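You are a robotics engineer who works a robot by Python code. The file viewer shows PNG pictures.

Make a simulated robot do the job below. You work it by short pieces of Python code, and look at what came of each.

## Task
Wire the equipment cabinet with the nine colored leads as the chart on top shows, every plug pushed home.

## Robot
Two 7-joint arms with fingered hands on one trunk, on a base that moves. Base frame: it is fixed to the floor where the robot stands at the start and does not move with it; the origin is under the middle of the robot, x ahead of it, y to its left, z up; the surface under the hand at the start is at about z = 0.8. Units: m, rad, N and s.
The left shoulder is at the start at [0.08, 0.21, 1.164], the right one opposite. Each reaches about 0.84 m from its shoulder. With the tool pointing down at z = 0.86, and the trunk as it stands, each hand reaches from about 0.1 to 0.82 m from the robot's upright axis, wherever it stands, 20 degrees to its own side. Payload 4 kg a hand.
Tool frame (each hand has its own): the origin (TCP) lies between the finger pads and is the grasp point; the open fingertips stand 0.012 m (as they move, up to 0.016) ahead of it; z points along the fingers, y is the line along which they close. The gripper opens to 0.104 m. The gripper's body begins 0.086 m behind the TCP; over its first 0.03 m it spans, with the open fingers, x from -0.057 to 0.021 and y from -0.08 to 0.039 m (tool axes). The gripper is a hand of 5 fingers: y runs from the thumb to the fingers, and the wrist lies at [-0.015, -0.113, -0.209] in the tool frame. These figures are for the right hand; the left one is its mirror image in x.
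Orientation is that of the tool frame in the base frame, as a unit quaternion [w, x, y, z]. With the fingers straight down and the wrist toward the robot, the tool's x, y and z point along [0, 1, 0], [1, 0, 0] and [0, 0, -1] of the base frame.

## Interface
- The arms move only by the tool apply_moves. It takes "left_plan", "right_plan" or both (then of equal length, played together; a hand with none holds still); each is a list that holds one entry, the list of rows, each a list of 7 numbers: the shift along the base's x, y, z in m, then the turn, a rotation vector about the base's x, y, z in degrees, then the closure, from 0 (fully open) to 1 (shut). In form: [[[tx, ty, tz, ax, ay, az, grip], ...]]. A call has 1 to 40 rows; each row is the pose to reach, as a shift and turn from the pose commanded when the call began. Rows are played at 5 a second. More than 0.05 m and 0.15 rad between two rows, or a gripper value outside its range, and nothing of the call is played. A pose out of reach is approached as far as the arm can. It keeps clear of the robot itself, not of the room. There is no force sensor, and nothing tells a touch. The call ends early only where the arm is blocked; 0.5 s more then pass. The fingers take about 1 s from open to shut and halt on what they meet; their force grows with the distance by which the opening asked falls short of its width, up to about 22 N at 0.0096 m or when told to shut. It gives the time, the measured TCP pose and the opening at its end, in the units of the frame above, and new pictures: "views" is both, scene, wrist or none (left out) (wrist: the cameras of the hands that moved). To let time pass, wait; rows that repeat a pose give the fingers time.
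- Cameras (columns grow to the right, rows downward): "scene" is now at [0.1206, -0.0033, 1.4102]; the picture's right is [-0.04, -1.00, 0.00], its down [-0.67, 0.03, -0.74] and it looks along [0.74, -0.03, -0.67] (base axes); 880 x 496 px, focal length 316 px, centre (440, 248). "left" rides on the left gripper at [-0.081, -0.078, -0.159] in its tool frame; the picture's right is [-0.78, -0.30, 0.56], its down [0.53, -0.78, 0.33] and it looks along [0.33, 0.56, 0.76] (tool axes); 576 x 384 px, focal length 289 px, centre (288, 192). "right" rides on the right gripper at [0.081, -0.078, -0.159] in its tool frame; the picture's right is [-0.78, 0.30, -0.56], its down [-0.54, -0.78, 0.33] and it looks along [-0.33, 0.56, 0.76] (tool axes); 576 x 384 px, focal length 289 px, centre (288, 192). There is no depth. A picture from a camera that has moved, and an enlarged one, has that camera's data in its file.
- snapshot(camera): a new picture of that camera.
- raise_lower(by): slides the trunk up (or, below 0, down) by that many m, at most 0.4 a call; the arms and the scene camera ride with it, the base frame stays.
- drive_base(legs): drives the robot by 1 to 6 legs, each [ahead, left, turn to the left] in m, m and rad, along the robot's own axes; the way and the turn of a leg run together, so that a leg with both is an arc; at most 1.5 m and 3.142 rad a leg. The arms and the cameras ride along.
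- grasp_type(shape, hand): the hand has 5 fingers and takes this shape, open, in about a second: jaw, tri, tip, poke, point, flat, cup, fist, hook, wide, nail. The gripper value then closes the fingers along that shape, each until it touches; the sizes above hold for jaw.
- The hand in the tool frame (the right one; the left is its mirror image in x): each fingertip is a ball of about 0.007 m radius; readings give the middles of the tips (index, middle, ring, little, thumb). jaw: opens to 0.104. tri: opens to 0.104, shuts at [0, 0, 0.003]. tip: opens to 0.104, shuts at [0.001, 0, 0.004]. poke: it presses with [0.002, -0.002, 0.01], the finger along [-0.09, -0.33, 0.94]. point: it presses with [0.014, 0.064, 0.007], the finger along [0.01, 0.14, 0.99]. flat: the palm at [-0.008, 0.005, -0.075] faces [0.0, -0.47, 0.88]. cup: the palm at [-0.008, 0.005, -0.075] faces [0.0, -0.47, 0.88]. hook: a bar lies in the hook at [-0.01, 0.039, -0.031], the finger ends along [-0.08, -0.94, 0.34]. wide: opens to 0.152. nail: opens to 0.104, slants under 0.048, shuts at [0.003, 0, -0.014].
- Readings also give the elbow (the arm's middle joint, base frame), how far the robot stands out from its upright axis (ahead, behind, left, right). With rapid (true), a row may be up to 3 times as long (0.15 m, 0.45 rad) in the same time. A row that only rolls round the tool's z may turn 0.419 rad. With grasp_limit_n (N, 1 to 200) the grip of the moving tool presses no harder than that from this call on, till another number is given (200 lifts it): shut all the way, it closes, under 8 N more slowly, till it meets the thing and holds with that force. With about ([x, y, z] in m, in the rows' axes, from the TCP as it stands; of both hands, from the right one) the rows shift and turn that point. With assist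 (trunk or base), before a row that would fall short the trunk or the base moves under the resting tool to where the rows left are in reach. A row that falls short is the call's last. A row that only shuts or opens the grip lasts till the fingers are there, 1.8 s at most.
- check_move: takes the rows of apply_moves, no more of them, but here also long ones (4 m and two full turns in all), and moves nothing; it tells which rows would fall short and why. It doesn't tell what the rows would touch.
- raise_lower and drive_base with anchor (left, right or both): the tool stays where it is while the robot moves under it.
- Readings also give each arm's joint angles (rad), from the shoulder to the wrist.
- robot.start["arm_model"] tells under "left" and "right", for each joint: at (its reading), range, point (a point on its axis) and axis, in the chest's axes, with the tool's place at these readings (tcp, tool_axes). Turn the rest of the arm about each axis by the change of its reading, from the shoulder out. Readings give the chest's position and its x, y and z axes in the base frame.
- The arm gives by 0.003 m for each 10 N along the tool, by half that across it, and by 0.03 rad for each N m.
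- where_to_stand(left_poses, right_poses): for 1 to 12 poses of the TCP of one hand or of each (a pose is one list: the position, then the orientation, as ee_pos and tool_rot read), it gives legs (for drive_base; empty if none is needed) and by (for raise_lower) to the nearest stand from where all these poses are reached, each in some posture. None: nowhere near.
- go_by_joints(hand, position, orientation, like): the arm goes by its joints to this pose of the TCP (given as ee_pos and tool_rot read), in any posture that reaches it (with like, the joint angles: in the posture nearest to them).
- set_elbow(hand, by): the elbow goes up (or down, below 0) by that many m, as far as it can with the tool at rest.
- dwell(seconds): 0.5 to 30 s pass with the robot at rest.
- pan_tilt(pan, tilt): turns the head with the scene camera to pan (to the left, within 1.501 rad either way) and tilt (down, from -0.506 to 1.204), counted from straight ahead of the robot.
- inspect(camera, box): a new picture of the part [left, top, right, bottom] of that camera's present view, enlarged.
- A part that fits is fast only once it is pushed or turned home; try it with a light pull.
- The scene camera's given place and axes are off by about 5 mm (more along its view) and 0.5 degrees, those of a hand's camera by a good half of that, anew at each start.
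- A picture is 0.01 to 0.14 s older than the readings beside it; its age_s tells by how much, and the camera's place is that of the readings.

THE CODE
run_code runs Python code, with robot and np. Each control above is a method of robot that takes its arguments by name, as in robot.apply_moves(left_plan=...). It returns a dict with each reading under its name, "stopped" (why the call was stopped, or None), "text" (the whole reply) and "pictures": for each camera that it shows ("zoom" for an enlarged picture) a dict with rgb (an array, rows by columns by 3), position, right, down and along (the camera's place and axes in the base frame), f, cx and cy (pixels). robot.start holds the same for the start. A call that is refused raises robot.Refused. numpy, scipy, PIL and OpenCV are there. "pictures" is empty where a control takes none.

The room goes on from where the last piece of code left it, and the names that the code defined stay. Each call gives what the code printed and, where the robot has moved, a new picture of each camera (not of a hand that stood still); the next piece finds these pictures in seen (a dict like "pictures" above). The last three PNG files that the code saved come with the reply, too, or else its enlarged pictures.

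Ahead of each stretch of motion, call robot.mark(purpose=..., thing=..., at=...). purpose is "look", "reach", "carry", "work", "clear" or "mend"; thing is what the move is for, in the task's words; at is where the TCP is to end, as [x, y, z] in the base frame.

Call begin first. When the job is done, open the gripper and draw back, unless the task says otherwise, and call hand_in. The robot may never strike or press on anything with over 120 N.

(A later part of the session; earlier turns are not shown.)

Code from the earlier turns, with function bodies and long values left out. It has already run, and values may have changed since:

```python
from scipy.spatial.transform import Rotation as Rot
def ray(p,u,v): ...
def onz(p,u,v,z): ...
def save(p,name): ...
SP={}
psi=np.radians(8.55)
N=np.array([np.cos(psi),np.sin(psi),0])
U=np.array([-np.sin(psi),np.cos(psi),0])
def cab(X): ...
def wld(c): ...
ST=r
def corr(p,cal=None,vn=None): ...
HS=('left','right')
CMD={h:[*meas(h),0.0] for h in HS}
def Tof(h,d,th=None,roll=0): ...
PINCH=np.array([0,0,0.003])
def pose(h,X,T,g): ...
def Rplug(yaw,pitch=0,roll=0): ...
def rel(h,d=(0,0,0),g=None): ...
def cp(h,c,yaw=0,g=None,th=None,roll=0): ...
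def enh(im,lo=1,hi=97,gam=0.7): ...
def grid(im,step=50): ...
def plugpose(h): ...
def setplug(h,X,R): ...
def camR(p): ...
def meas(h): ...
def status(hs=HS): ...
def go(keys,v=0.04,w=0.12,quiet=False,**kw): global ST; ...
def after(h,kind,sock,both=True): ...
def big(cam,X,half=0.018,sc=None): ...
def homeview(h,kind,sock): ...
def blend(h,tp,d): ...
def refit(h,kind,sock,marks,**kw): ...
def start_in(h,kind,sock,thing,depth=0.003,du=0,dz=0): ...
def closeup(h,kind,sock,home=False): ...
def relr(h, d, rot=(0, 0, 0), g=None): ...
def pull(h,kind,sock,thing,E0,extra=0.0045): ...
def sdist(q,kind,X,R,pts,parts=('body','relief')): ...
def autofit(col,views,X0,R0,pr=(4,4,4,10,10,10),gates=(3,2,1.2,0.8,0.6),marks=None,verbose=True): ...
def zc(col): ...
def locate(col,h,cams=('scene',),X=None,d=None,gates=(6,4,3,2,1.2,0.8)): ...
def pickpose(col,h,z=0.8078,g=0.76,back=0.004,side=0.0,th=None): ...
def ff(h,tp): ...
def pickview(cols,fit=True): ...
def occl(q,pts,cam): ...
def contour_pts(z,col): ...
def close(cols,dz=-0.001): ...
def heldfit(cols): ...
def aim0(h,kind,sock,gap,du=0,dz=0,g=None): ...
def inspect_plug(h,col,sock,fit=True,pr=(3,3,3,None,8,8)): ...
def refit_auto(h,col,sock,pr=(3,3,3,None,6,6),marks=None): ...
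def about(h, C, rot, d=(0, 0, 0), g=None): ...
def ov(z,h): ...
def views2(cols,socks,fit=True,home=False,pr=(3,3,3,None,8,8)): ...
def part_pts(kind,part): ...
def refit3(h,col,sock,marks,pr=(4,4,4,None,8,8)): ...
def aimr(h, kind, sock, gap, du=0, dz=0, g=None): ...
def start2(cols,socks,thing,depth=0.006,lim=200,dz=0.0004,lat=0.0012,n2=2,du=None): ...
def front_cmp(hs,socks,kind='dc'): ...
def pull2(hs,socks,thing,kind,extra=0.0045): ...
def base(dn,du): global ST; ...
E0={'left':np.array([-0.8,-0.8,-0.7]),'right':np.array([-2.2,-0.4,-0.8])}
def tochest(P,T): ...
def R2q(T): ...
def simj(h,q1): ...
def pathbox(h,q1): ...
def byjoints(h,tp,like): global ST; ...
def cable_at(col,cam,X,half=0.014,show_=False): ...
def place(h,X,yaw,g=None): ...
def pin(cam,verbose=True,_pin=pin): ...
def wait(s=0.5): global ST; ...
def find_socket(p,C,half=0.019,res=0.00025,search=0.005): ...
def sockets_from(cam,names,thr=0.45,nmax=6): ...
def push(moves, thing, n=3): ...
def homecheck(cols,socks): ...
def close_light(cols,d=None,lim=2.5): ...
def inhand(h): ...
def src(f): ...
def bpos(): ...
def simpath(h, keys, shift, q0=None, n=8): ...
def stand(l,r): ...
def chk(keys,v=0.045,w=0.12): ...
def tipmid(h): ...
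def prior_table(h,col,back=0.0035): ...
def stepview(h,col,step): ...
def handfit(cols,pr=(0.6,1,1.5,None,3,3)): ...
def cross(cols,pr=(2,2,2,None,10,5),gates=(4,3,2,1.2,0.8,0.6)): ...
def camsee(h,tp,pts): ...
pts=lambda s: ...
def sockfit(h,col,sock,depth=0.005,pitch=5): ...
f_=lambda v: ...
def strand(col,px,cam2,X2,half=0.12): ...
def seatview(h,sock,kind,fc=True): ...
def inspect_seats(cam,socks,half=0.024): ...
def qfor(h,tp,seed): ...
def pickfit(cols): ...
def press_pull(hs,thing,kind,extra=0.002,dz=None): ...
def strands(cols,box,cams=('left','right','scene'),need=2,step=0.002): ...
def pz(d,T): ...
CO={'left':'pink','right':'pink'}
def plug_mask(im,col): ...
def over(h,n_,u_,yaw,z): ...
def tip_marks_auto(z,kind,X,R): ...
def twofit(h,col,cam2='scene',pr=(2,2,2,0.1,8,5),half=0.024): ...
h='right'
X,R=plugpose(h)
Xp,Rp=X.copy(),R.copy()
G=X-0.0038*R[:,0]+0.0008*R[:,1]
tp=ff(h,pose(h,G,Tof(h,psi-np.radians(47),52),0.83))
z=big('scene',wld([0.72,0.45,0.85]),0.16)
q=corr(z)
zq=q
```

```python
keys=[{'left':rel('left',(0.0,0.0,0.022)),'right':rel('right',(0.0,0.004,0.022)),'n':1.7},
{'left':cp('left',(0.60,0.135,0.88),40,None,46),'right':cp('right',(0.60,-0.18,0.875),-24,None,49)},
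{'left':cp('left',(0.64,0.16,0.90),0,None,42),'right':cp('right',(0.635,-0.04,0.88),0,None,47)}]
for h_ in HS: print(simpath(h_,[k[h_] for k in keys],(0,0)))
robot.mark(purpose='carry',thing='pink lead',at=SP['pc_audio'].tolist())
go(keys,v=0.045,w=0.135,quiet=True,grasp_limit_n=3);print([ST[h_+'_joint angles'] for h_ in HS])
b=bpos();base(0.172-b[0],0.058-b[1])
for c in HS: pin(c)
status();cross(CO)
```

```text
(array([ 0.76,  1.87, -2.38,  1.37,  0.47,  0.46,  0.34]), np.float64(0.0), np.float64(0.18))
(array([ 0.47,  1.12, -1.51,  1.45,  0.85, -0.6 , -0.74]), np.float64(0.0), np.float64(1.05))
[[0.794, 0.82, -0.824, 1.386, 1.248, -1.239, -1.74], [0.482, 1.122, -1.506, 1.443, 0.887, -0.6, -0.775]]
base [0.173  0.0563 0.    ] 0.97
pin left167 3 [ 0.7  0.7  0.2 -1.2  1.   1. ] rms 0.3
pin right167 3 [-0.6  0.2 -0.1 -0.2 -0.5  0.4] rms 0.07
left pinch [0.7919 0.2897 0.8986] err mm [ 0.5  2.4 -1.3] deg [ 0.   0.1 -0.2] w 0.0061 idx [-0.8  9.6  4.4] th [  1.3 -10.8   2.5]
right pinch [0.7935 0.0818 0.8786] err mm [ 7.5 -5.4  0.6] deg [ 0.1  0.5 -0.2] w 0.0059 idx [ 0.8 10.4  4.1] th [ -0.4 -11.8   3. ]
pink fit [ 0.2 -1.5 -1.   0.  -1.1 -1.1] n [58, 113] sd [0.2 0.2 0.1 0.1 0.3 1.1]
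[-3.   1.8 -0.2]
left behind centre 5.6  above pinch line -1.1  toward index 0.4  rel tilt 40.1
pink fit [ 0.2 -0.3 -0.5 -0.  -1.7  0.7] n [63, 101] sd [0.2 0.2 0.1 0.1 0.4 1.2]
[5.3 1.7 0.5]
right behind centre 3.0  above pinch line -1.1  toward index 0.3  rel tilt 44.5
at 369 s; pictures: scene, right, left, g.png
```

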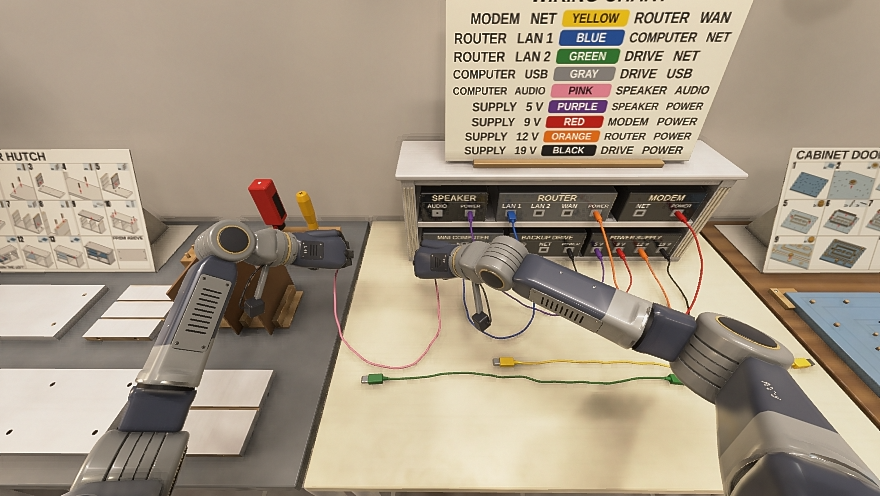

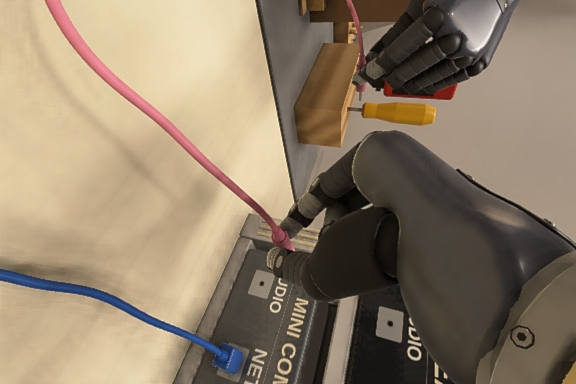

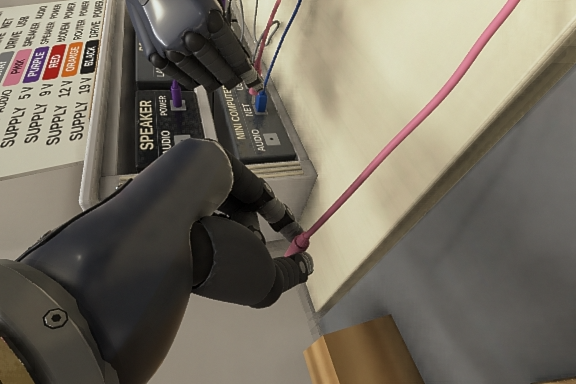

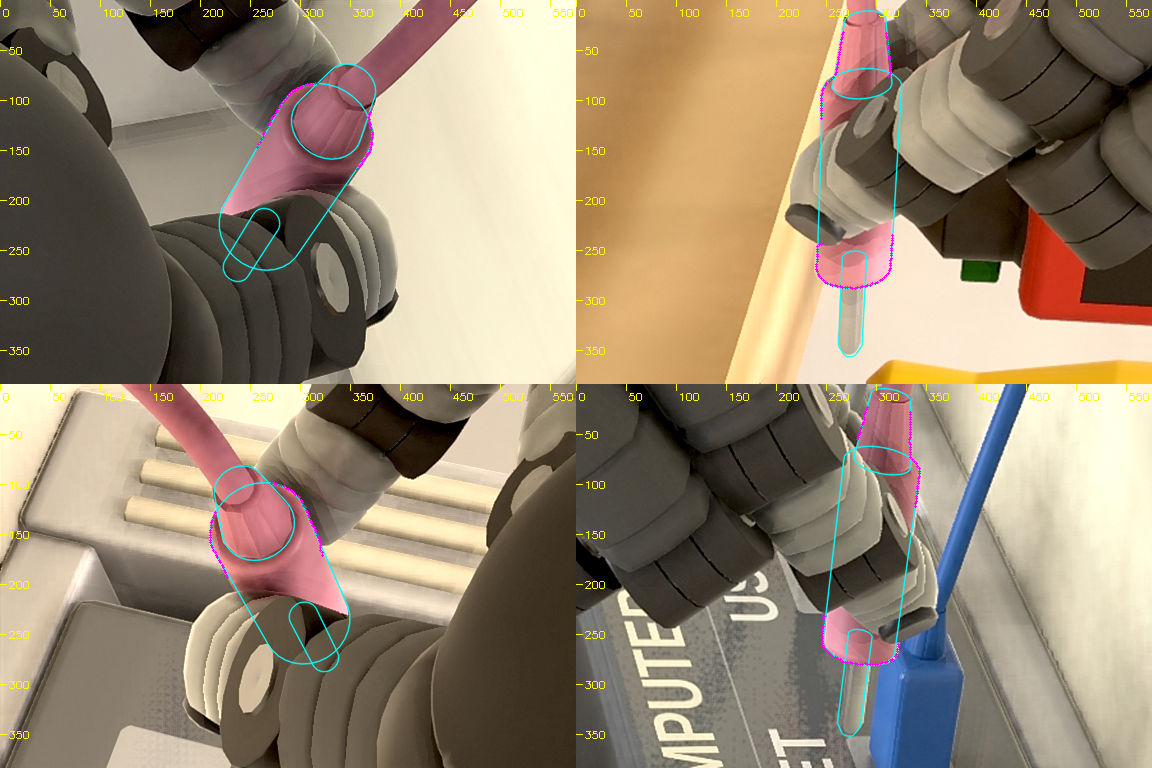

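```python
h='right';SK={'right':'pc_audio','left':'spk_audio'};E0[h]=np.array([7.0,-5.2,0.0])
tr=aimr(h,'audio','pc_audio',0.0045,dz=0.0005)
keys=[{h:blend(h,tr,(-0.014,0.002,0.006)),'n':2},{h:tr,'n':1.5}]
robot.mark(purpose='carry',thing='pink lead',at=tr[0].tolist())
go(keys,v=0.035,quiet=True);print(ST[h+'_joint angles'])
views2({h:'pink'},SK);inhand(h)
```

```text
[0.33, 1.129, -1.463, 1.129, 0.995, -0.515, -0.855]
right pinch [0.8531 0.0791 0.8445] err mm [10.  -5.3  0.1] deg [ 0.3  0.6 -0.1] w 0.0059 idx [ 0.8 10.4  4.1] th [ -0.4 -11.8   3. ]
pink fit [-0.6  0.2  0.   0.   0.2  1.2] n [70, 78] sd [0.2 0.2 0.2 0.1 0.8 0.9]
right end-socket mm [-2.2  0.6  0.3] angles [ 1.1 -0.7  0.8]
in hand [ 2.3  0.5 -1.1]
clock 370.1
right behind centre 2.4  above pinch line -1.1  toward index 0.4  rel tilt 44.6
at 370 s; pictures: scene, right, g.png
```

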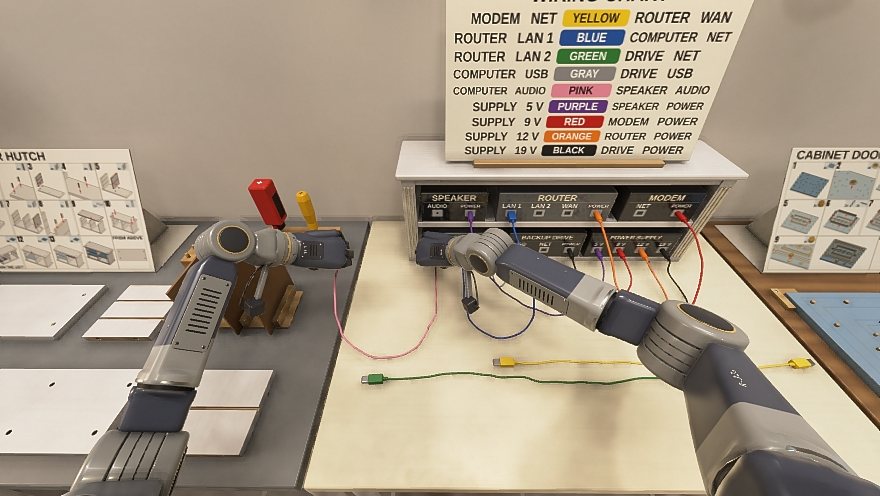

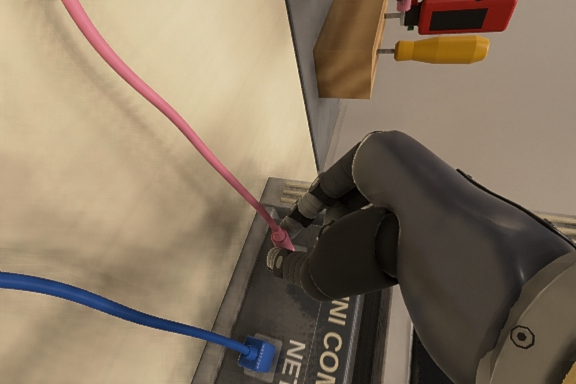

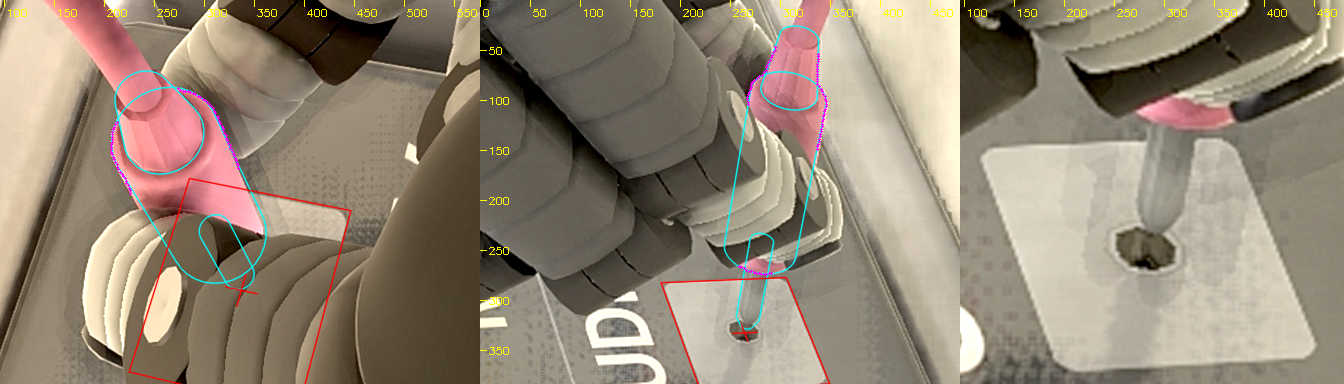

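```python
keys=[{h:rel(h,(0.0008,-0.0004,0.0001)),'n':1},{h:rel(h,(0.004,-0.0005,0.0001)),'n':1},{h:rel(h,(0.0082,-0.0014,0.0001)),'n':1}]
robot.mark(purpose='work',thing='pink lead',at=keys[-1][h][0].tolist())
go(keys,quiet=True,grasp_limit_n=200)
views2({h:'pink'},SK);inhand(h)
```

```text
right pinch [0.8574 0.0794 0.8447] err mm [ 6.  -3.6  0.2] deg [0.3 0.6 0.1] w 0.0053 idx [3.  9.3 4.6] th [  0.3 -10.7   2.5]
pink fit [ 0.9  0.2 -0.3  0.  -1.7  0.5] n [60, 70] sd [0.2 0.2 0.2 0.1 0.7 0.8]
right end-socket mm [2.9 1.5 1. ] angles [1.8 1.  0.9]
in hand [ 3.2  0.7 -1.4]
clock 371.2
right behind centre 3.2  above pinch line -1.5  toward index 0.6  rel tilt 42.8
at 371 s; pictures: scene, right, g.png
```

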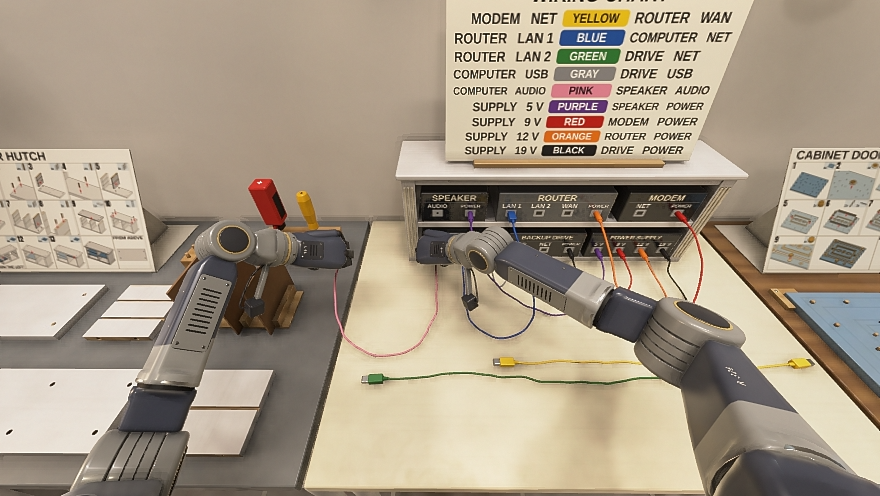

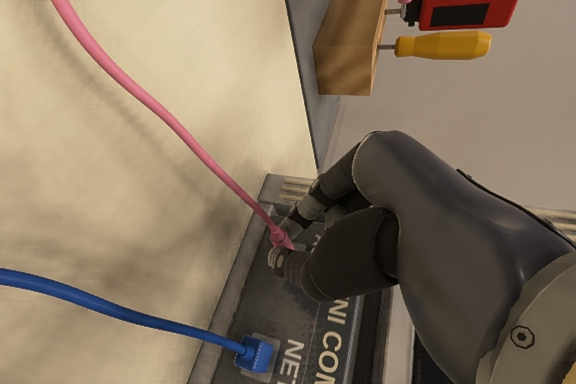

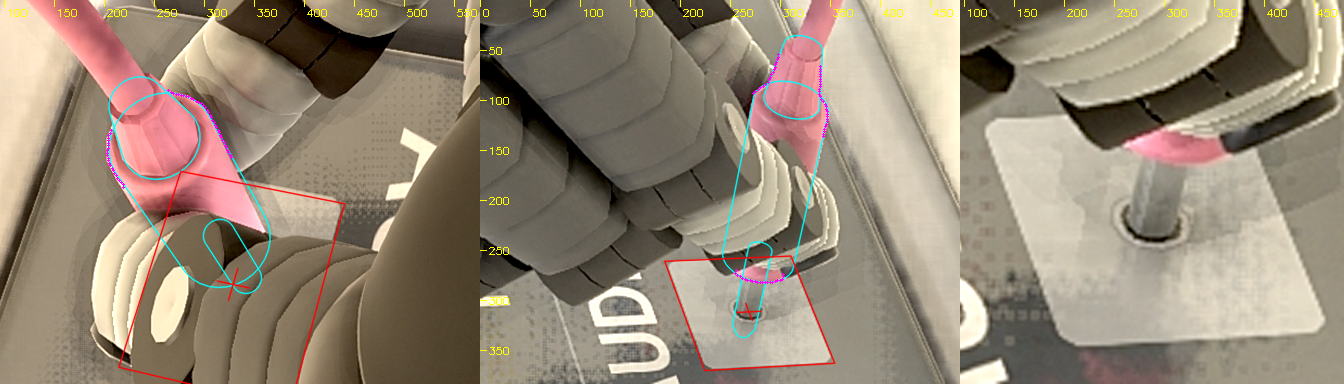

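```python
keys=[{h:rel(h,(0.004,-0.0003,-0.0002)),'n':1},{h:rel(h,(0.018,-0.0026,-0.0004)),'n':3}]
robot.mark(purpose='work',thing='pink lead',at=keys[-1][h][0].tolist())
go(keys,quiet=True)
for c in HS: pin(c,False)
status([h]);X,R=sockfit(h,'pink','pc_audio',depth=0.013,pitch=1);save(seatview(h,'pc_audio','audio'),'a.png')
```

```text
right pinch [0.8701 0.0799 0.8459] err mm [ 0.8 -0.5  1.8] deg [0.2 0.7 0.3] w 0.0044 idx [0.9 8.1 3.8] th [  2.7 -10.8   3.1]
pink fit [-0.2  1.1  0.2  0.  -0.7 -0.4] n [57, 69] sd [0.2 0.3 0.2 0.1 0.8 1.2]
right end-socket mm [12.8  0.9  1.1] angles [-0.4  1.7  0. ]
right behind centre 0.3  above pinch line -2.7  toward index 0.7  rel tilt 42.2
[0.8705 0.0806 0.8432]
at 373 s; pictures: scene, right, g.png, a.png
```

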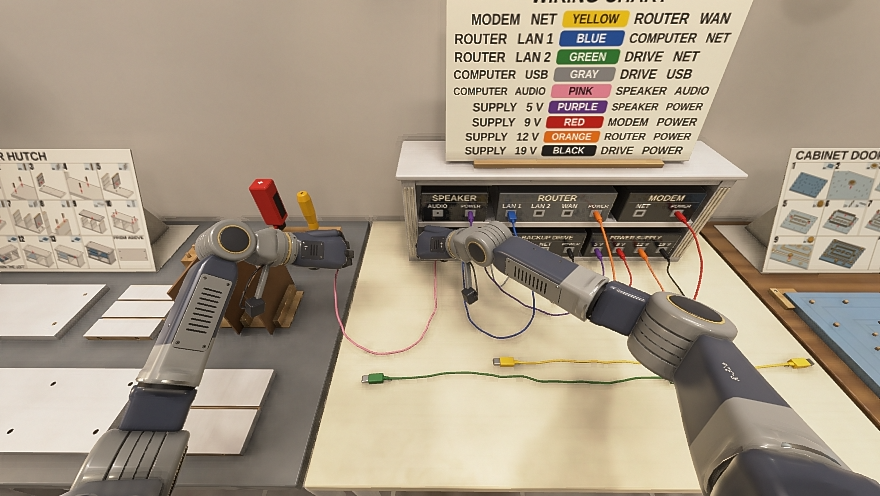

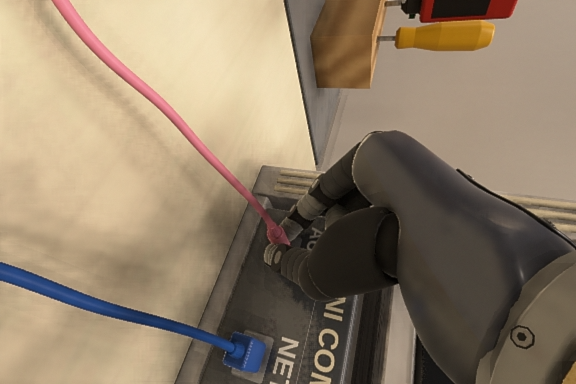

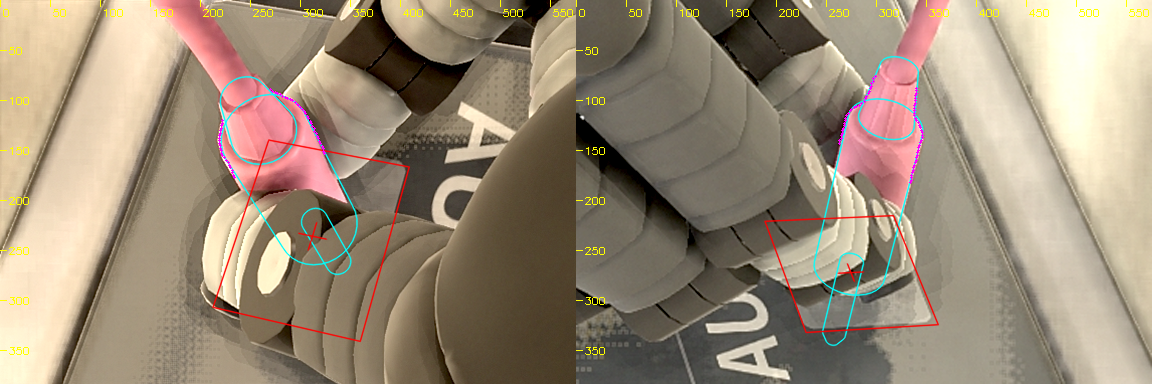

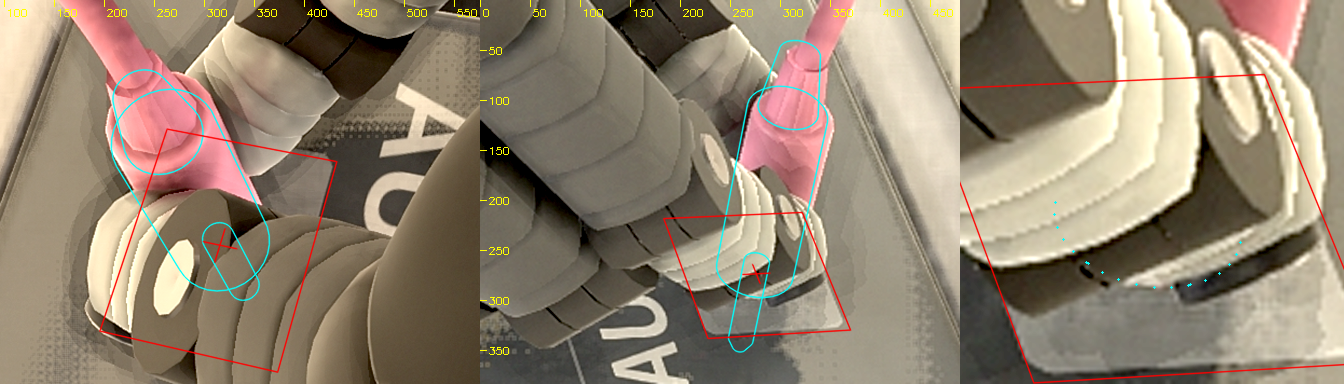

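```python
go([{h:rel(h,(0.0038,-0.0012,-0.0012)),'n':1}],quiet=True)
for c in HS: pin(c,False)
status([h]);X,R=sockfit(h,'pink','pc_audio',depth=0.0135,pitch=1);print(ST['clock'])
```

```text
right pinch [0.8718 0.0798 0.8455] err mm [-1.3  0.6  2.6] deg [0.3 0.8 0.5] w 0.0044 idx [0.9 8.1 3.8] th [  2.7 -10.8   3.1]
pink fit [ 0.1  1.1 -0.1  0.  -1.  -0.2] n [59, 73] sd [0.2 0.2 0.2 0.1 0.8 1.2]
right end-socket mm [13.6  1.   1. ] angles [-0.2  2.   0. ]
right behind centre -0.6  above pinch line -2.6  toward index 0.7  rel tilt 41.8
[0.8713 0.0805 0.8429]
373.6
at 374 s; pictures: scene, g.png
```

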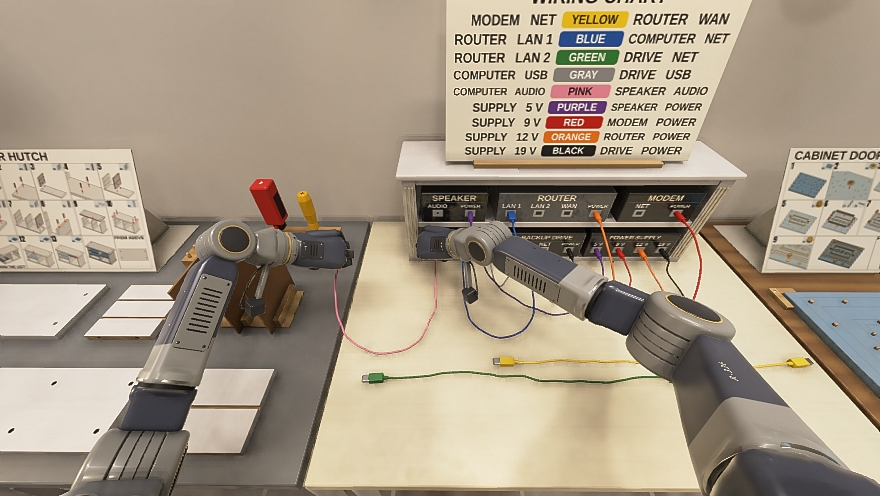

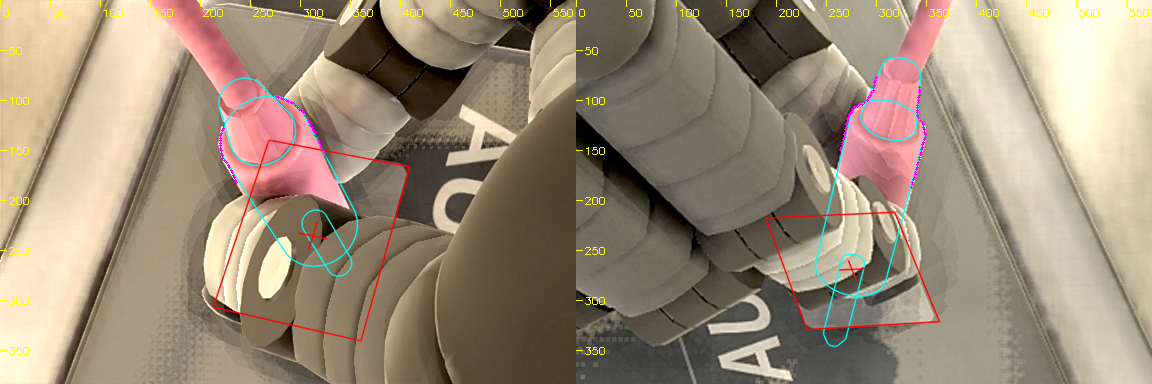

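```python
E0[h]=np.array([9.0,-5.2,0.0])
e=cab(meas(h)[0]-CMD[h][0])-E0[h]*1e-3
k={h:rel(h,(e[0]-0.0045,e[1],e[2]*0.5)),'n':2}
robot.mark(purpose='work',thing='pink lead',at=k[h][0].tolist());go([k],quiet=True)
for c in HS: pin(c,False)
status([h]);X,R=sockfit(h,'pink','pc_audio',depth=0.0135,pitch=1);save(seatview(h,'pc_audio','audio'),'a.png');print(ST['clock'])
```

```text
right pinch [0.869  0.0789 0.8453] err mm [10.7 -6.1  1.1] deg [-0.1  0.2 -0.2] w 0.0038 idx [0.3 9.8 3.4] th [ -0.1 -10.2   3.3]
pink fit [ 0.1  0.5  0.1  0.  -0.5  2.3] n [57, 82] sd [0.2 0.2 0.2 0.1 0.8 0.9]
right end-socket mm [13.6  1.6  1. ] angles [ 2.3  1.5 -0. ]
right behind centre 2.2  above pinch line -2.2  toward index 1.0  rel tilt 42.5
[0.8712 0.08   0.8431]
374.6
at 375 s; pictures: scene, g.png, a.png
```

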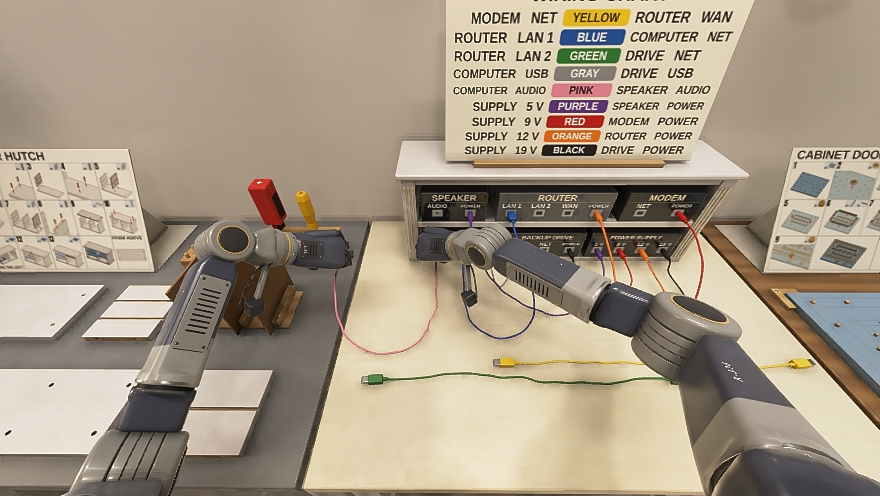

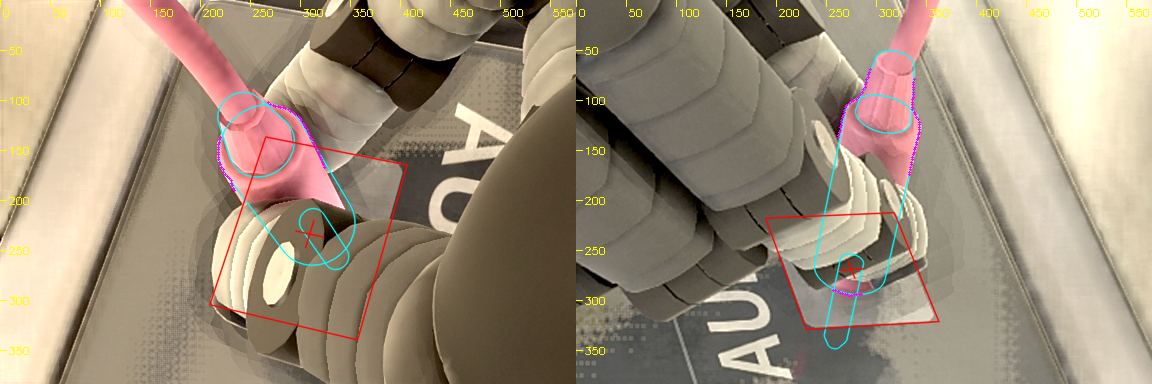

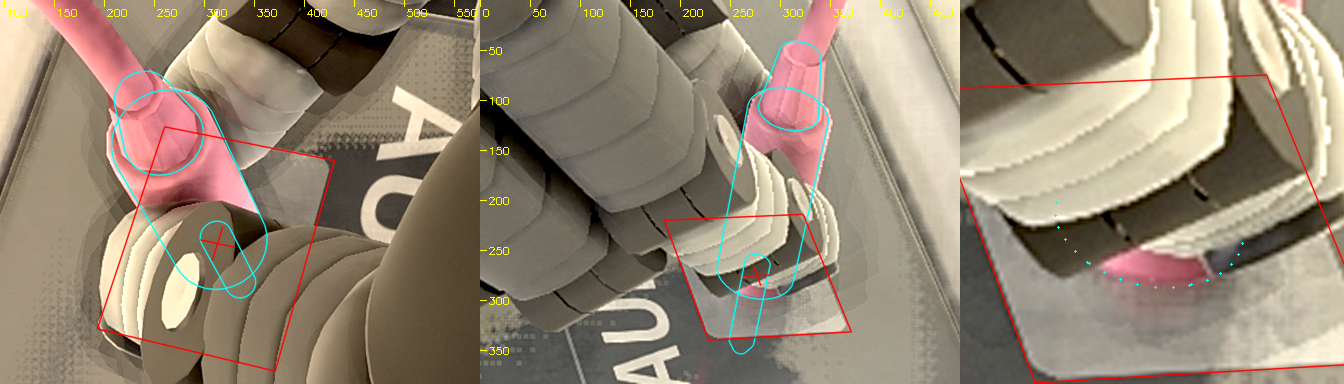

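```python
handfit({'left':'pink'},pr=(0.5,0.7,1.5,None,2,1))
E0['left']=np.array([0.3,1.0,-1.3])
tl=aimr('left','audio','spk_audio',0.0055,dz=0.0005);vr=cp('right',(0.805,-0.15,1.0),0,0.76,45)
keys=[{'right':rel('right',(-0.022,0,0.03),0.76),'n':1.5},{'right':cp('right',(0.812,0.068,0.985),0,0.76,45),'left':cp('left',(0.795,0.27,0.92),0,None,41)},
{'right':cp('right',(0.806,-0.125,1.0),0,0.76,45),'left':blend('left',tl,(-0.018,0.02,-0.002))},{'right':vr,'left':tl,'n':1.6}]
print(chk(keys))
robot.mark(purpose='clear',thing='pink lead',at=keys[0]['right'][0].tolist())
go([{'right':rel('right',(0.0012,0.0005,-0.0005),0.78)}],quiet=True)
robot.mark(purpose='carry',thing='pink lead',at=tl[0].tolist())
go(keys,v=0.045,quiet=True);print([ST[h_+'_joint angles'] for h_ in HS])
h='left';views2({h:'pink'},SK);inhand(h)
save(np.hstack([inspect_seats('left',['pc_audio']),inspect_seats('right',['pc_audio','spk_pow'])]),'a.png')
```

```text
pink fit [-0.1  0.   0.2 -0.  -0.5 -0.2] n [55] sd [0.5 0.3 0.4 0.1 1.3 0.9]
left behind centre 5.5  above pinch line -1.0  toward index 0.4  rel tilt 39.5
OK
[[0.237, 1.094, -0.857, 1.201, 0.997, -1.065, -1.166], [0.949, 1.295, -1.215, 1.417, 1.658, -0.986, -1.529]]
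left pinch [0.8485 0.0752 0.9604] err mm [ 2.1  0.6 -1.5] deg [ 0.2 -0.  -0.5] w 0.005 idx [-1.4 10.4  4.1] th [  1.2 -11.7   2.8]
pink fit [ 0.   0.2 -0.2 -0.  -1.  -0.5] n [72, 100] sd [0.2 0.2 0.1 0.1 0.4 0.8]
left end-socket mm [-3.6 -0.7  0.6] angles [-1.   1.  -0.2]
in hand [ 5.5 -0.2 -1.2]
clock 378.9
left behind centre 5.5  above pinch line -1.3  toward index 0.1  rel tilt 38.5
at 379 s; pictures: scene, right, left, g.png, a.png
```

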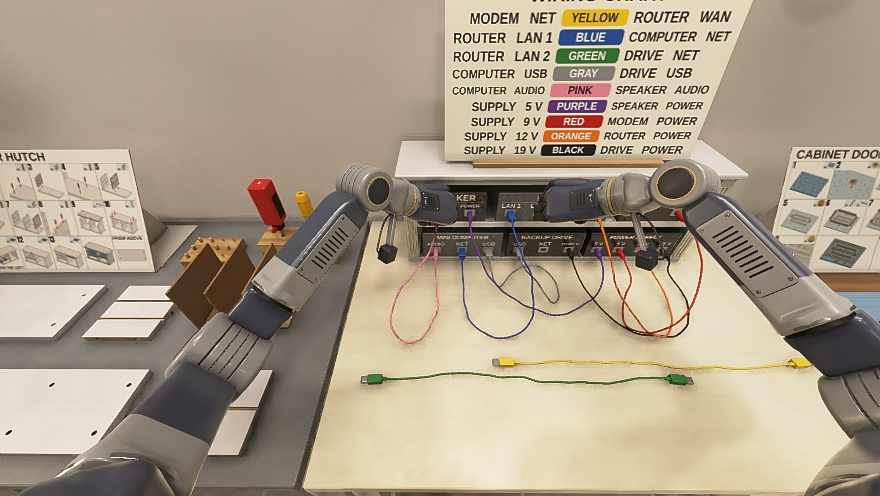

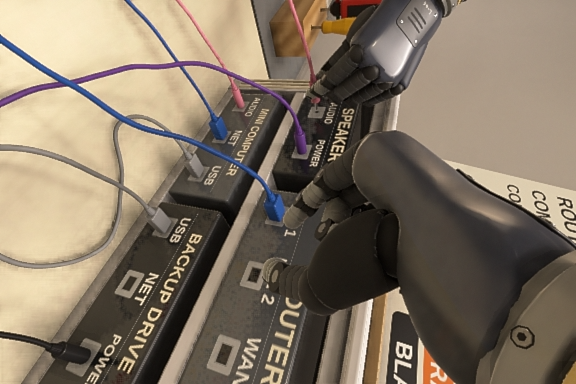

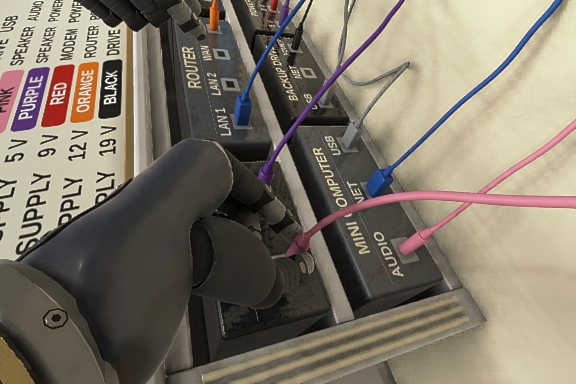

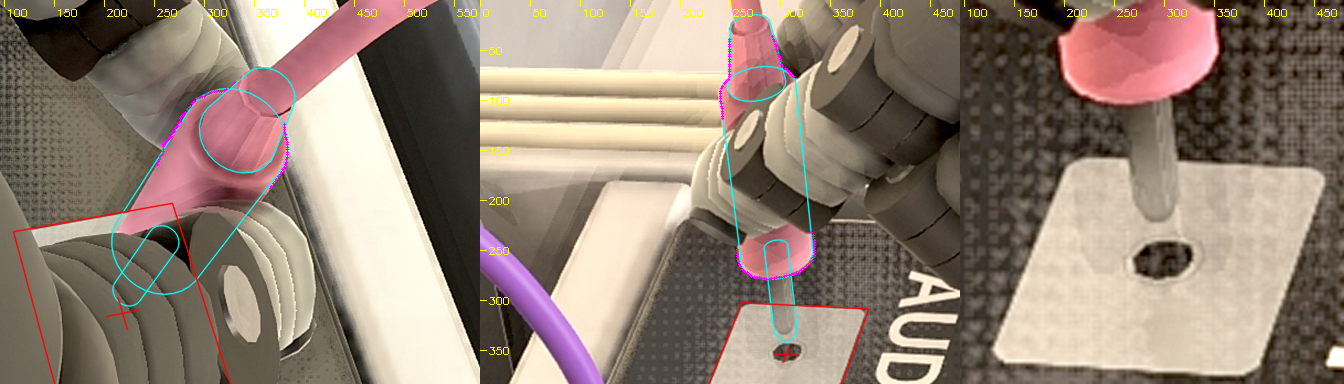

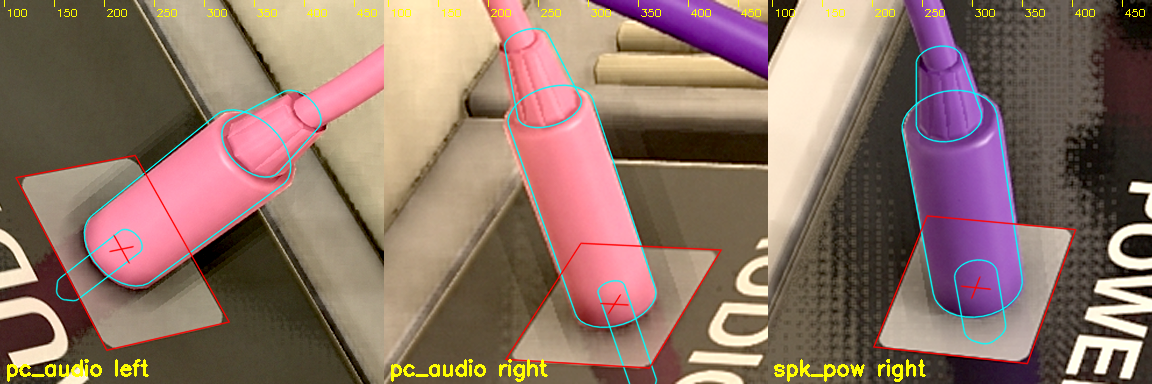

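```python
E0[h]=cab(meas(h)[0]-CMD[h][0])*1e3
keys=[{h:rel(h,(0.002,0.0005,-0.0001)),'n':1},{h:rel(h,(0.0052,0.0006,-0.0001)),'n':1},{h:rel(h,(0.0096,0.0015,-0.0001)),'n':1}]
robot.mark(purpose='work',thing='pink lead',at=keys[-1][h][0].tolist())
go(keys,quiet=True,grasp_limit_n=200)
views2({h:'pink'},SK);inhand(h)
```

```text
left pinch [0.8556 0.0774 0.9608] err mm [-0.4  1.3 -1. ] deg [ 0.2  0.  -0.5] w 0.0048 idx [-1.   9.   4.1] th [  1.9 -11.7   2.3]
pink fit [-0.1 -0.3  0.3 -0.   1.3 -4.2] n [66, 105] sd [0.2 0.1 0.1 0.1 0.4 0.8]
left end-socket mm [ 3.2 -0.9  0.6] angles [-5.3 -0.3 -0.2]
in hand [ 5.4 -0.5 -0.9]
clock 380.0
left behind centre 5.4  above pinch line -0.9  toward index 0.0  rel tilt 39.4
at 380 s; pictures: scene, left, g.png
```

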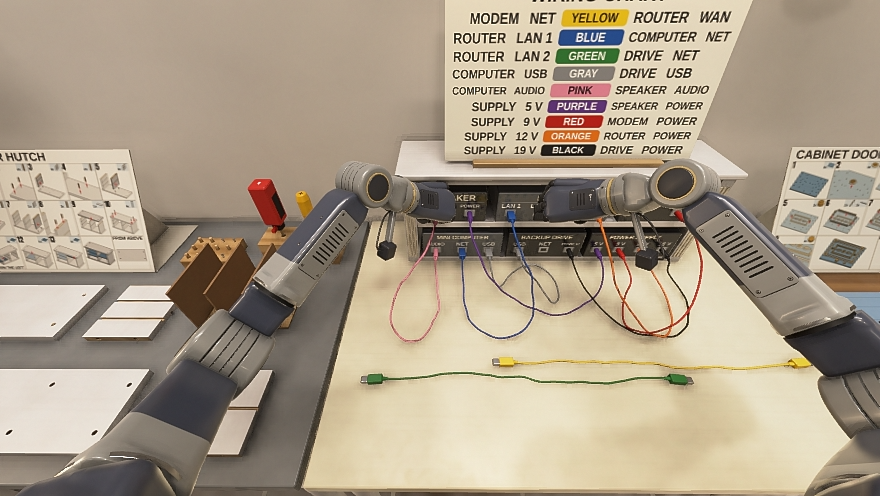

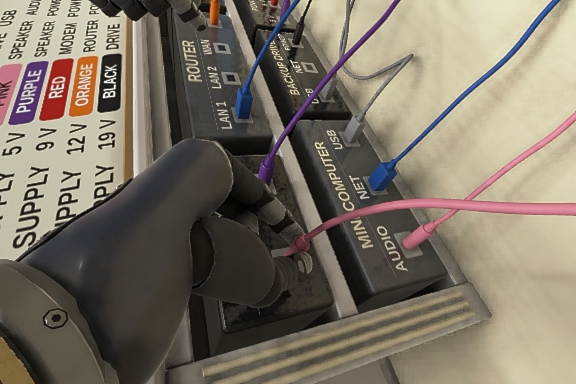

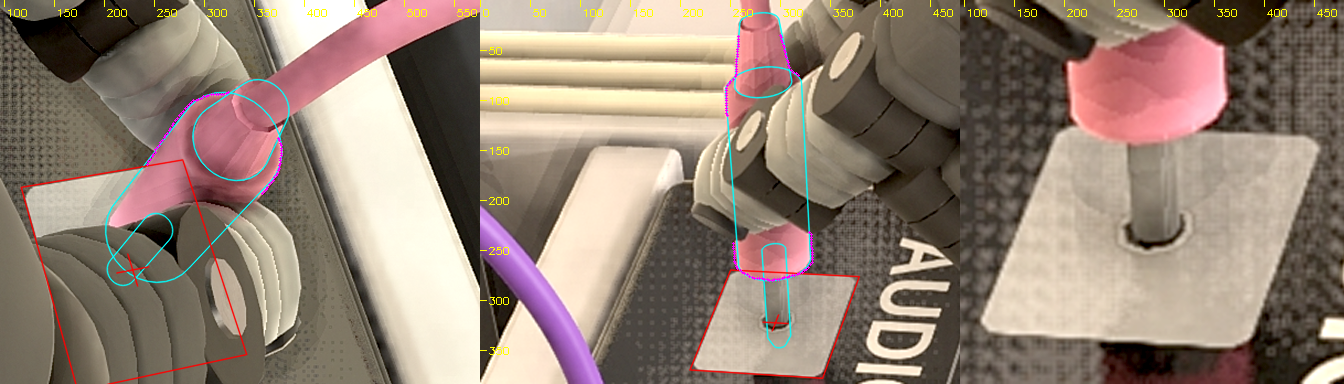

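```python
def relp(h,d,rot,g=None):
    Rr=Rot.from_rotvec(wld(np.radians(rot))).as_matrix();c=CMD[h][0]+CMD[h][1]@PINCH
    return (c+Rr@(CMD[h][0]-c)+wld(np.array(d,float)),Rr@CMD[h][1],g)
keys=[{h:relp(h,(0.002,-0.0018,0),(0,0,0)),'n':1},{h:relp(h,(0.0172,-0.0018,-0.0003),(0,-2,0)),'n':3}]
print(np.degrees(np.arcsin(keys[-1][h][1][:,2]@N)))
robot.mark(purpose='work',thing='pink lead',at=keys[-1][h][0].tolist())
go(keys,quiet=True)
for c in HS: pin(c,False)
status([h]);X,R=sockfit(h,'pink','spk_audio',depth=0.013,pitch=1);save(seatview(h,'spk_audio','audio'),'a.png')
```

```text
41.49775080327649
left pinch [0.8686 0.0743 0.9604] err mm [-4.5  0.  -1.1] deg [ 0.3  0.4 -0.8] w 0.0048 idx [-1.4  7.8  3.2] th [ -1.4 -11.3   2.7]
pink fit [ 0.9 -0.8 -0.1  0.  -0.8  0.1] n [53, 92] sd [0.2 0.2 0.1 0.1 0.4 0.8]
left end-socket mm [13.9 -0.7  0.9] angles [ 0.1  1.8 -0. ]
left behind centre 2.9  above pinch line -1.3  toward index -0.2  rel tilt 39.3
[0.8715 0.0745 0.9592]
at 381 s; pictures: scene, left, g.png, a.png
```

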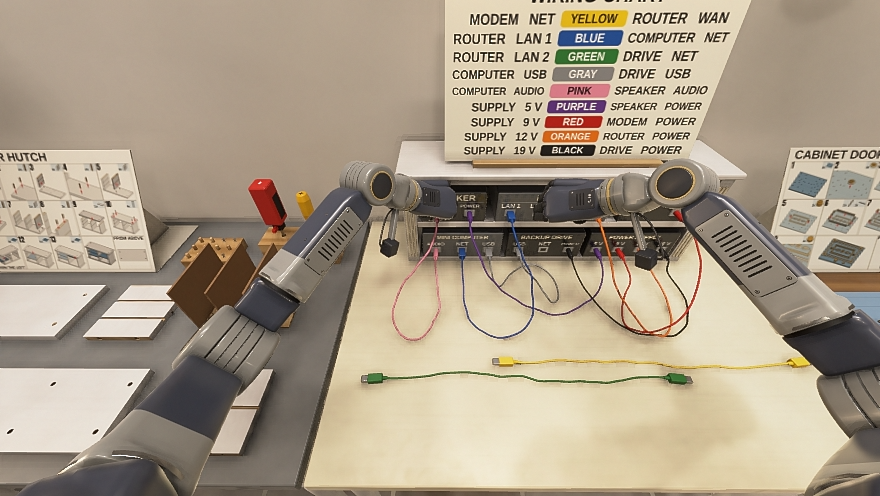

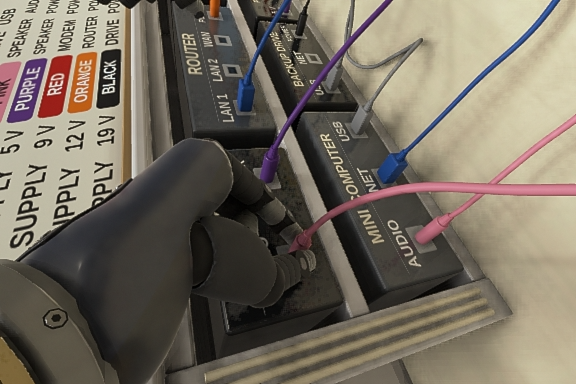

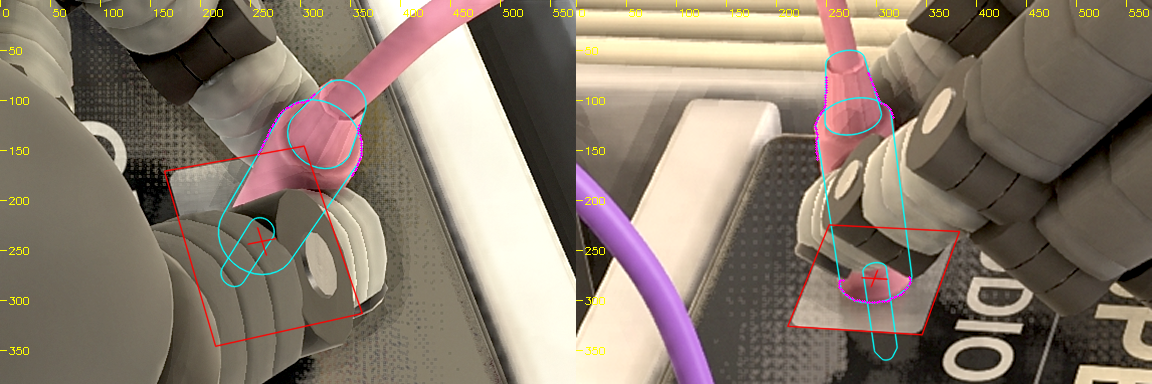

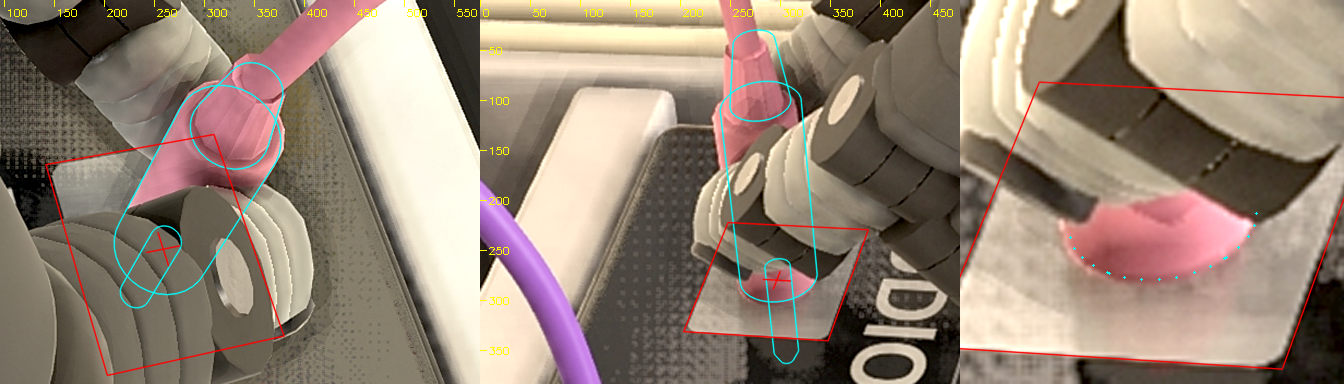

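```python
robot.mark(purpose='work',thing='pink lead',at=rel(h,(0.002,0,0))[0].tolist())
go([{h:rel(h,(0.0022,0.0003,0.0007)),'n':1}],quiet=True)
for c in HS: pin(c,False)
status([h]);a_=seatview(h,'spk_audio','audio')
pull2([h],SK,'pink lead','audio');save(np.vstack([a_,seatview(h,'spk_audio','audio')]),'g.png')
```

```text
left pinch [0.8691 0.0744 0.9608] err mm [-6.3 -0.2 -1.4] deg [ 0.3  0.5 -0.8] w 0.0047 idx [-0.7  8.   3.6] th [ -1.4 -11.3   2.7]
left pinch [0.8657 0.0762 0.96  ] err mm [ 3.2  2.4 -2.2] deg [ 0.3  0.  -0.3] w 0.0042 idx [-1.1  8.9  3.9] th [ 1.5 -9.7  3.4]
at 383 s; pictures: scene, left, g.png
```

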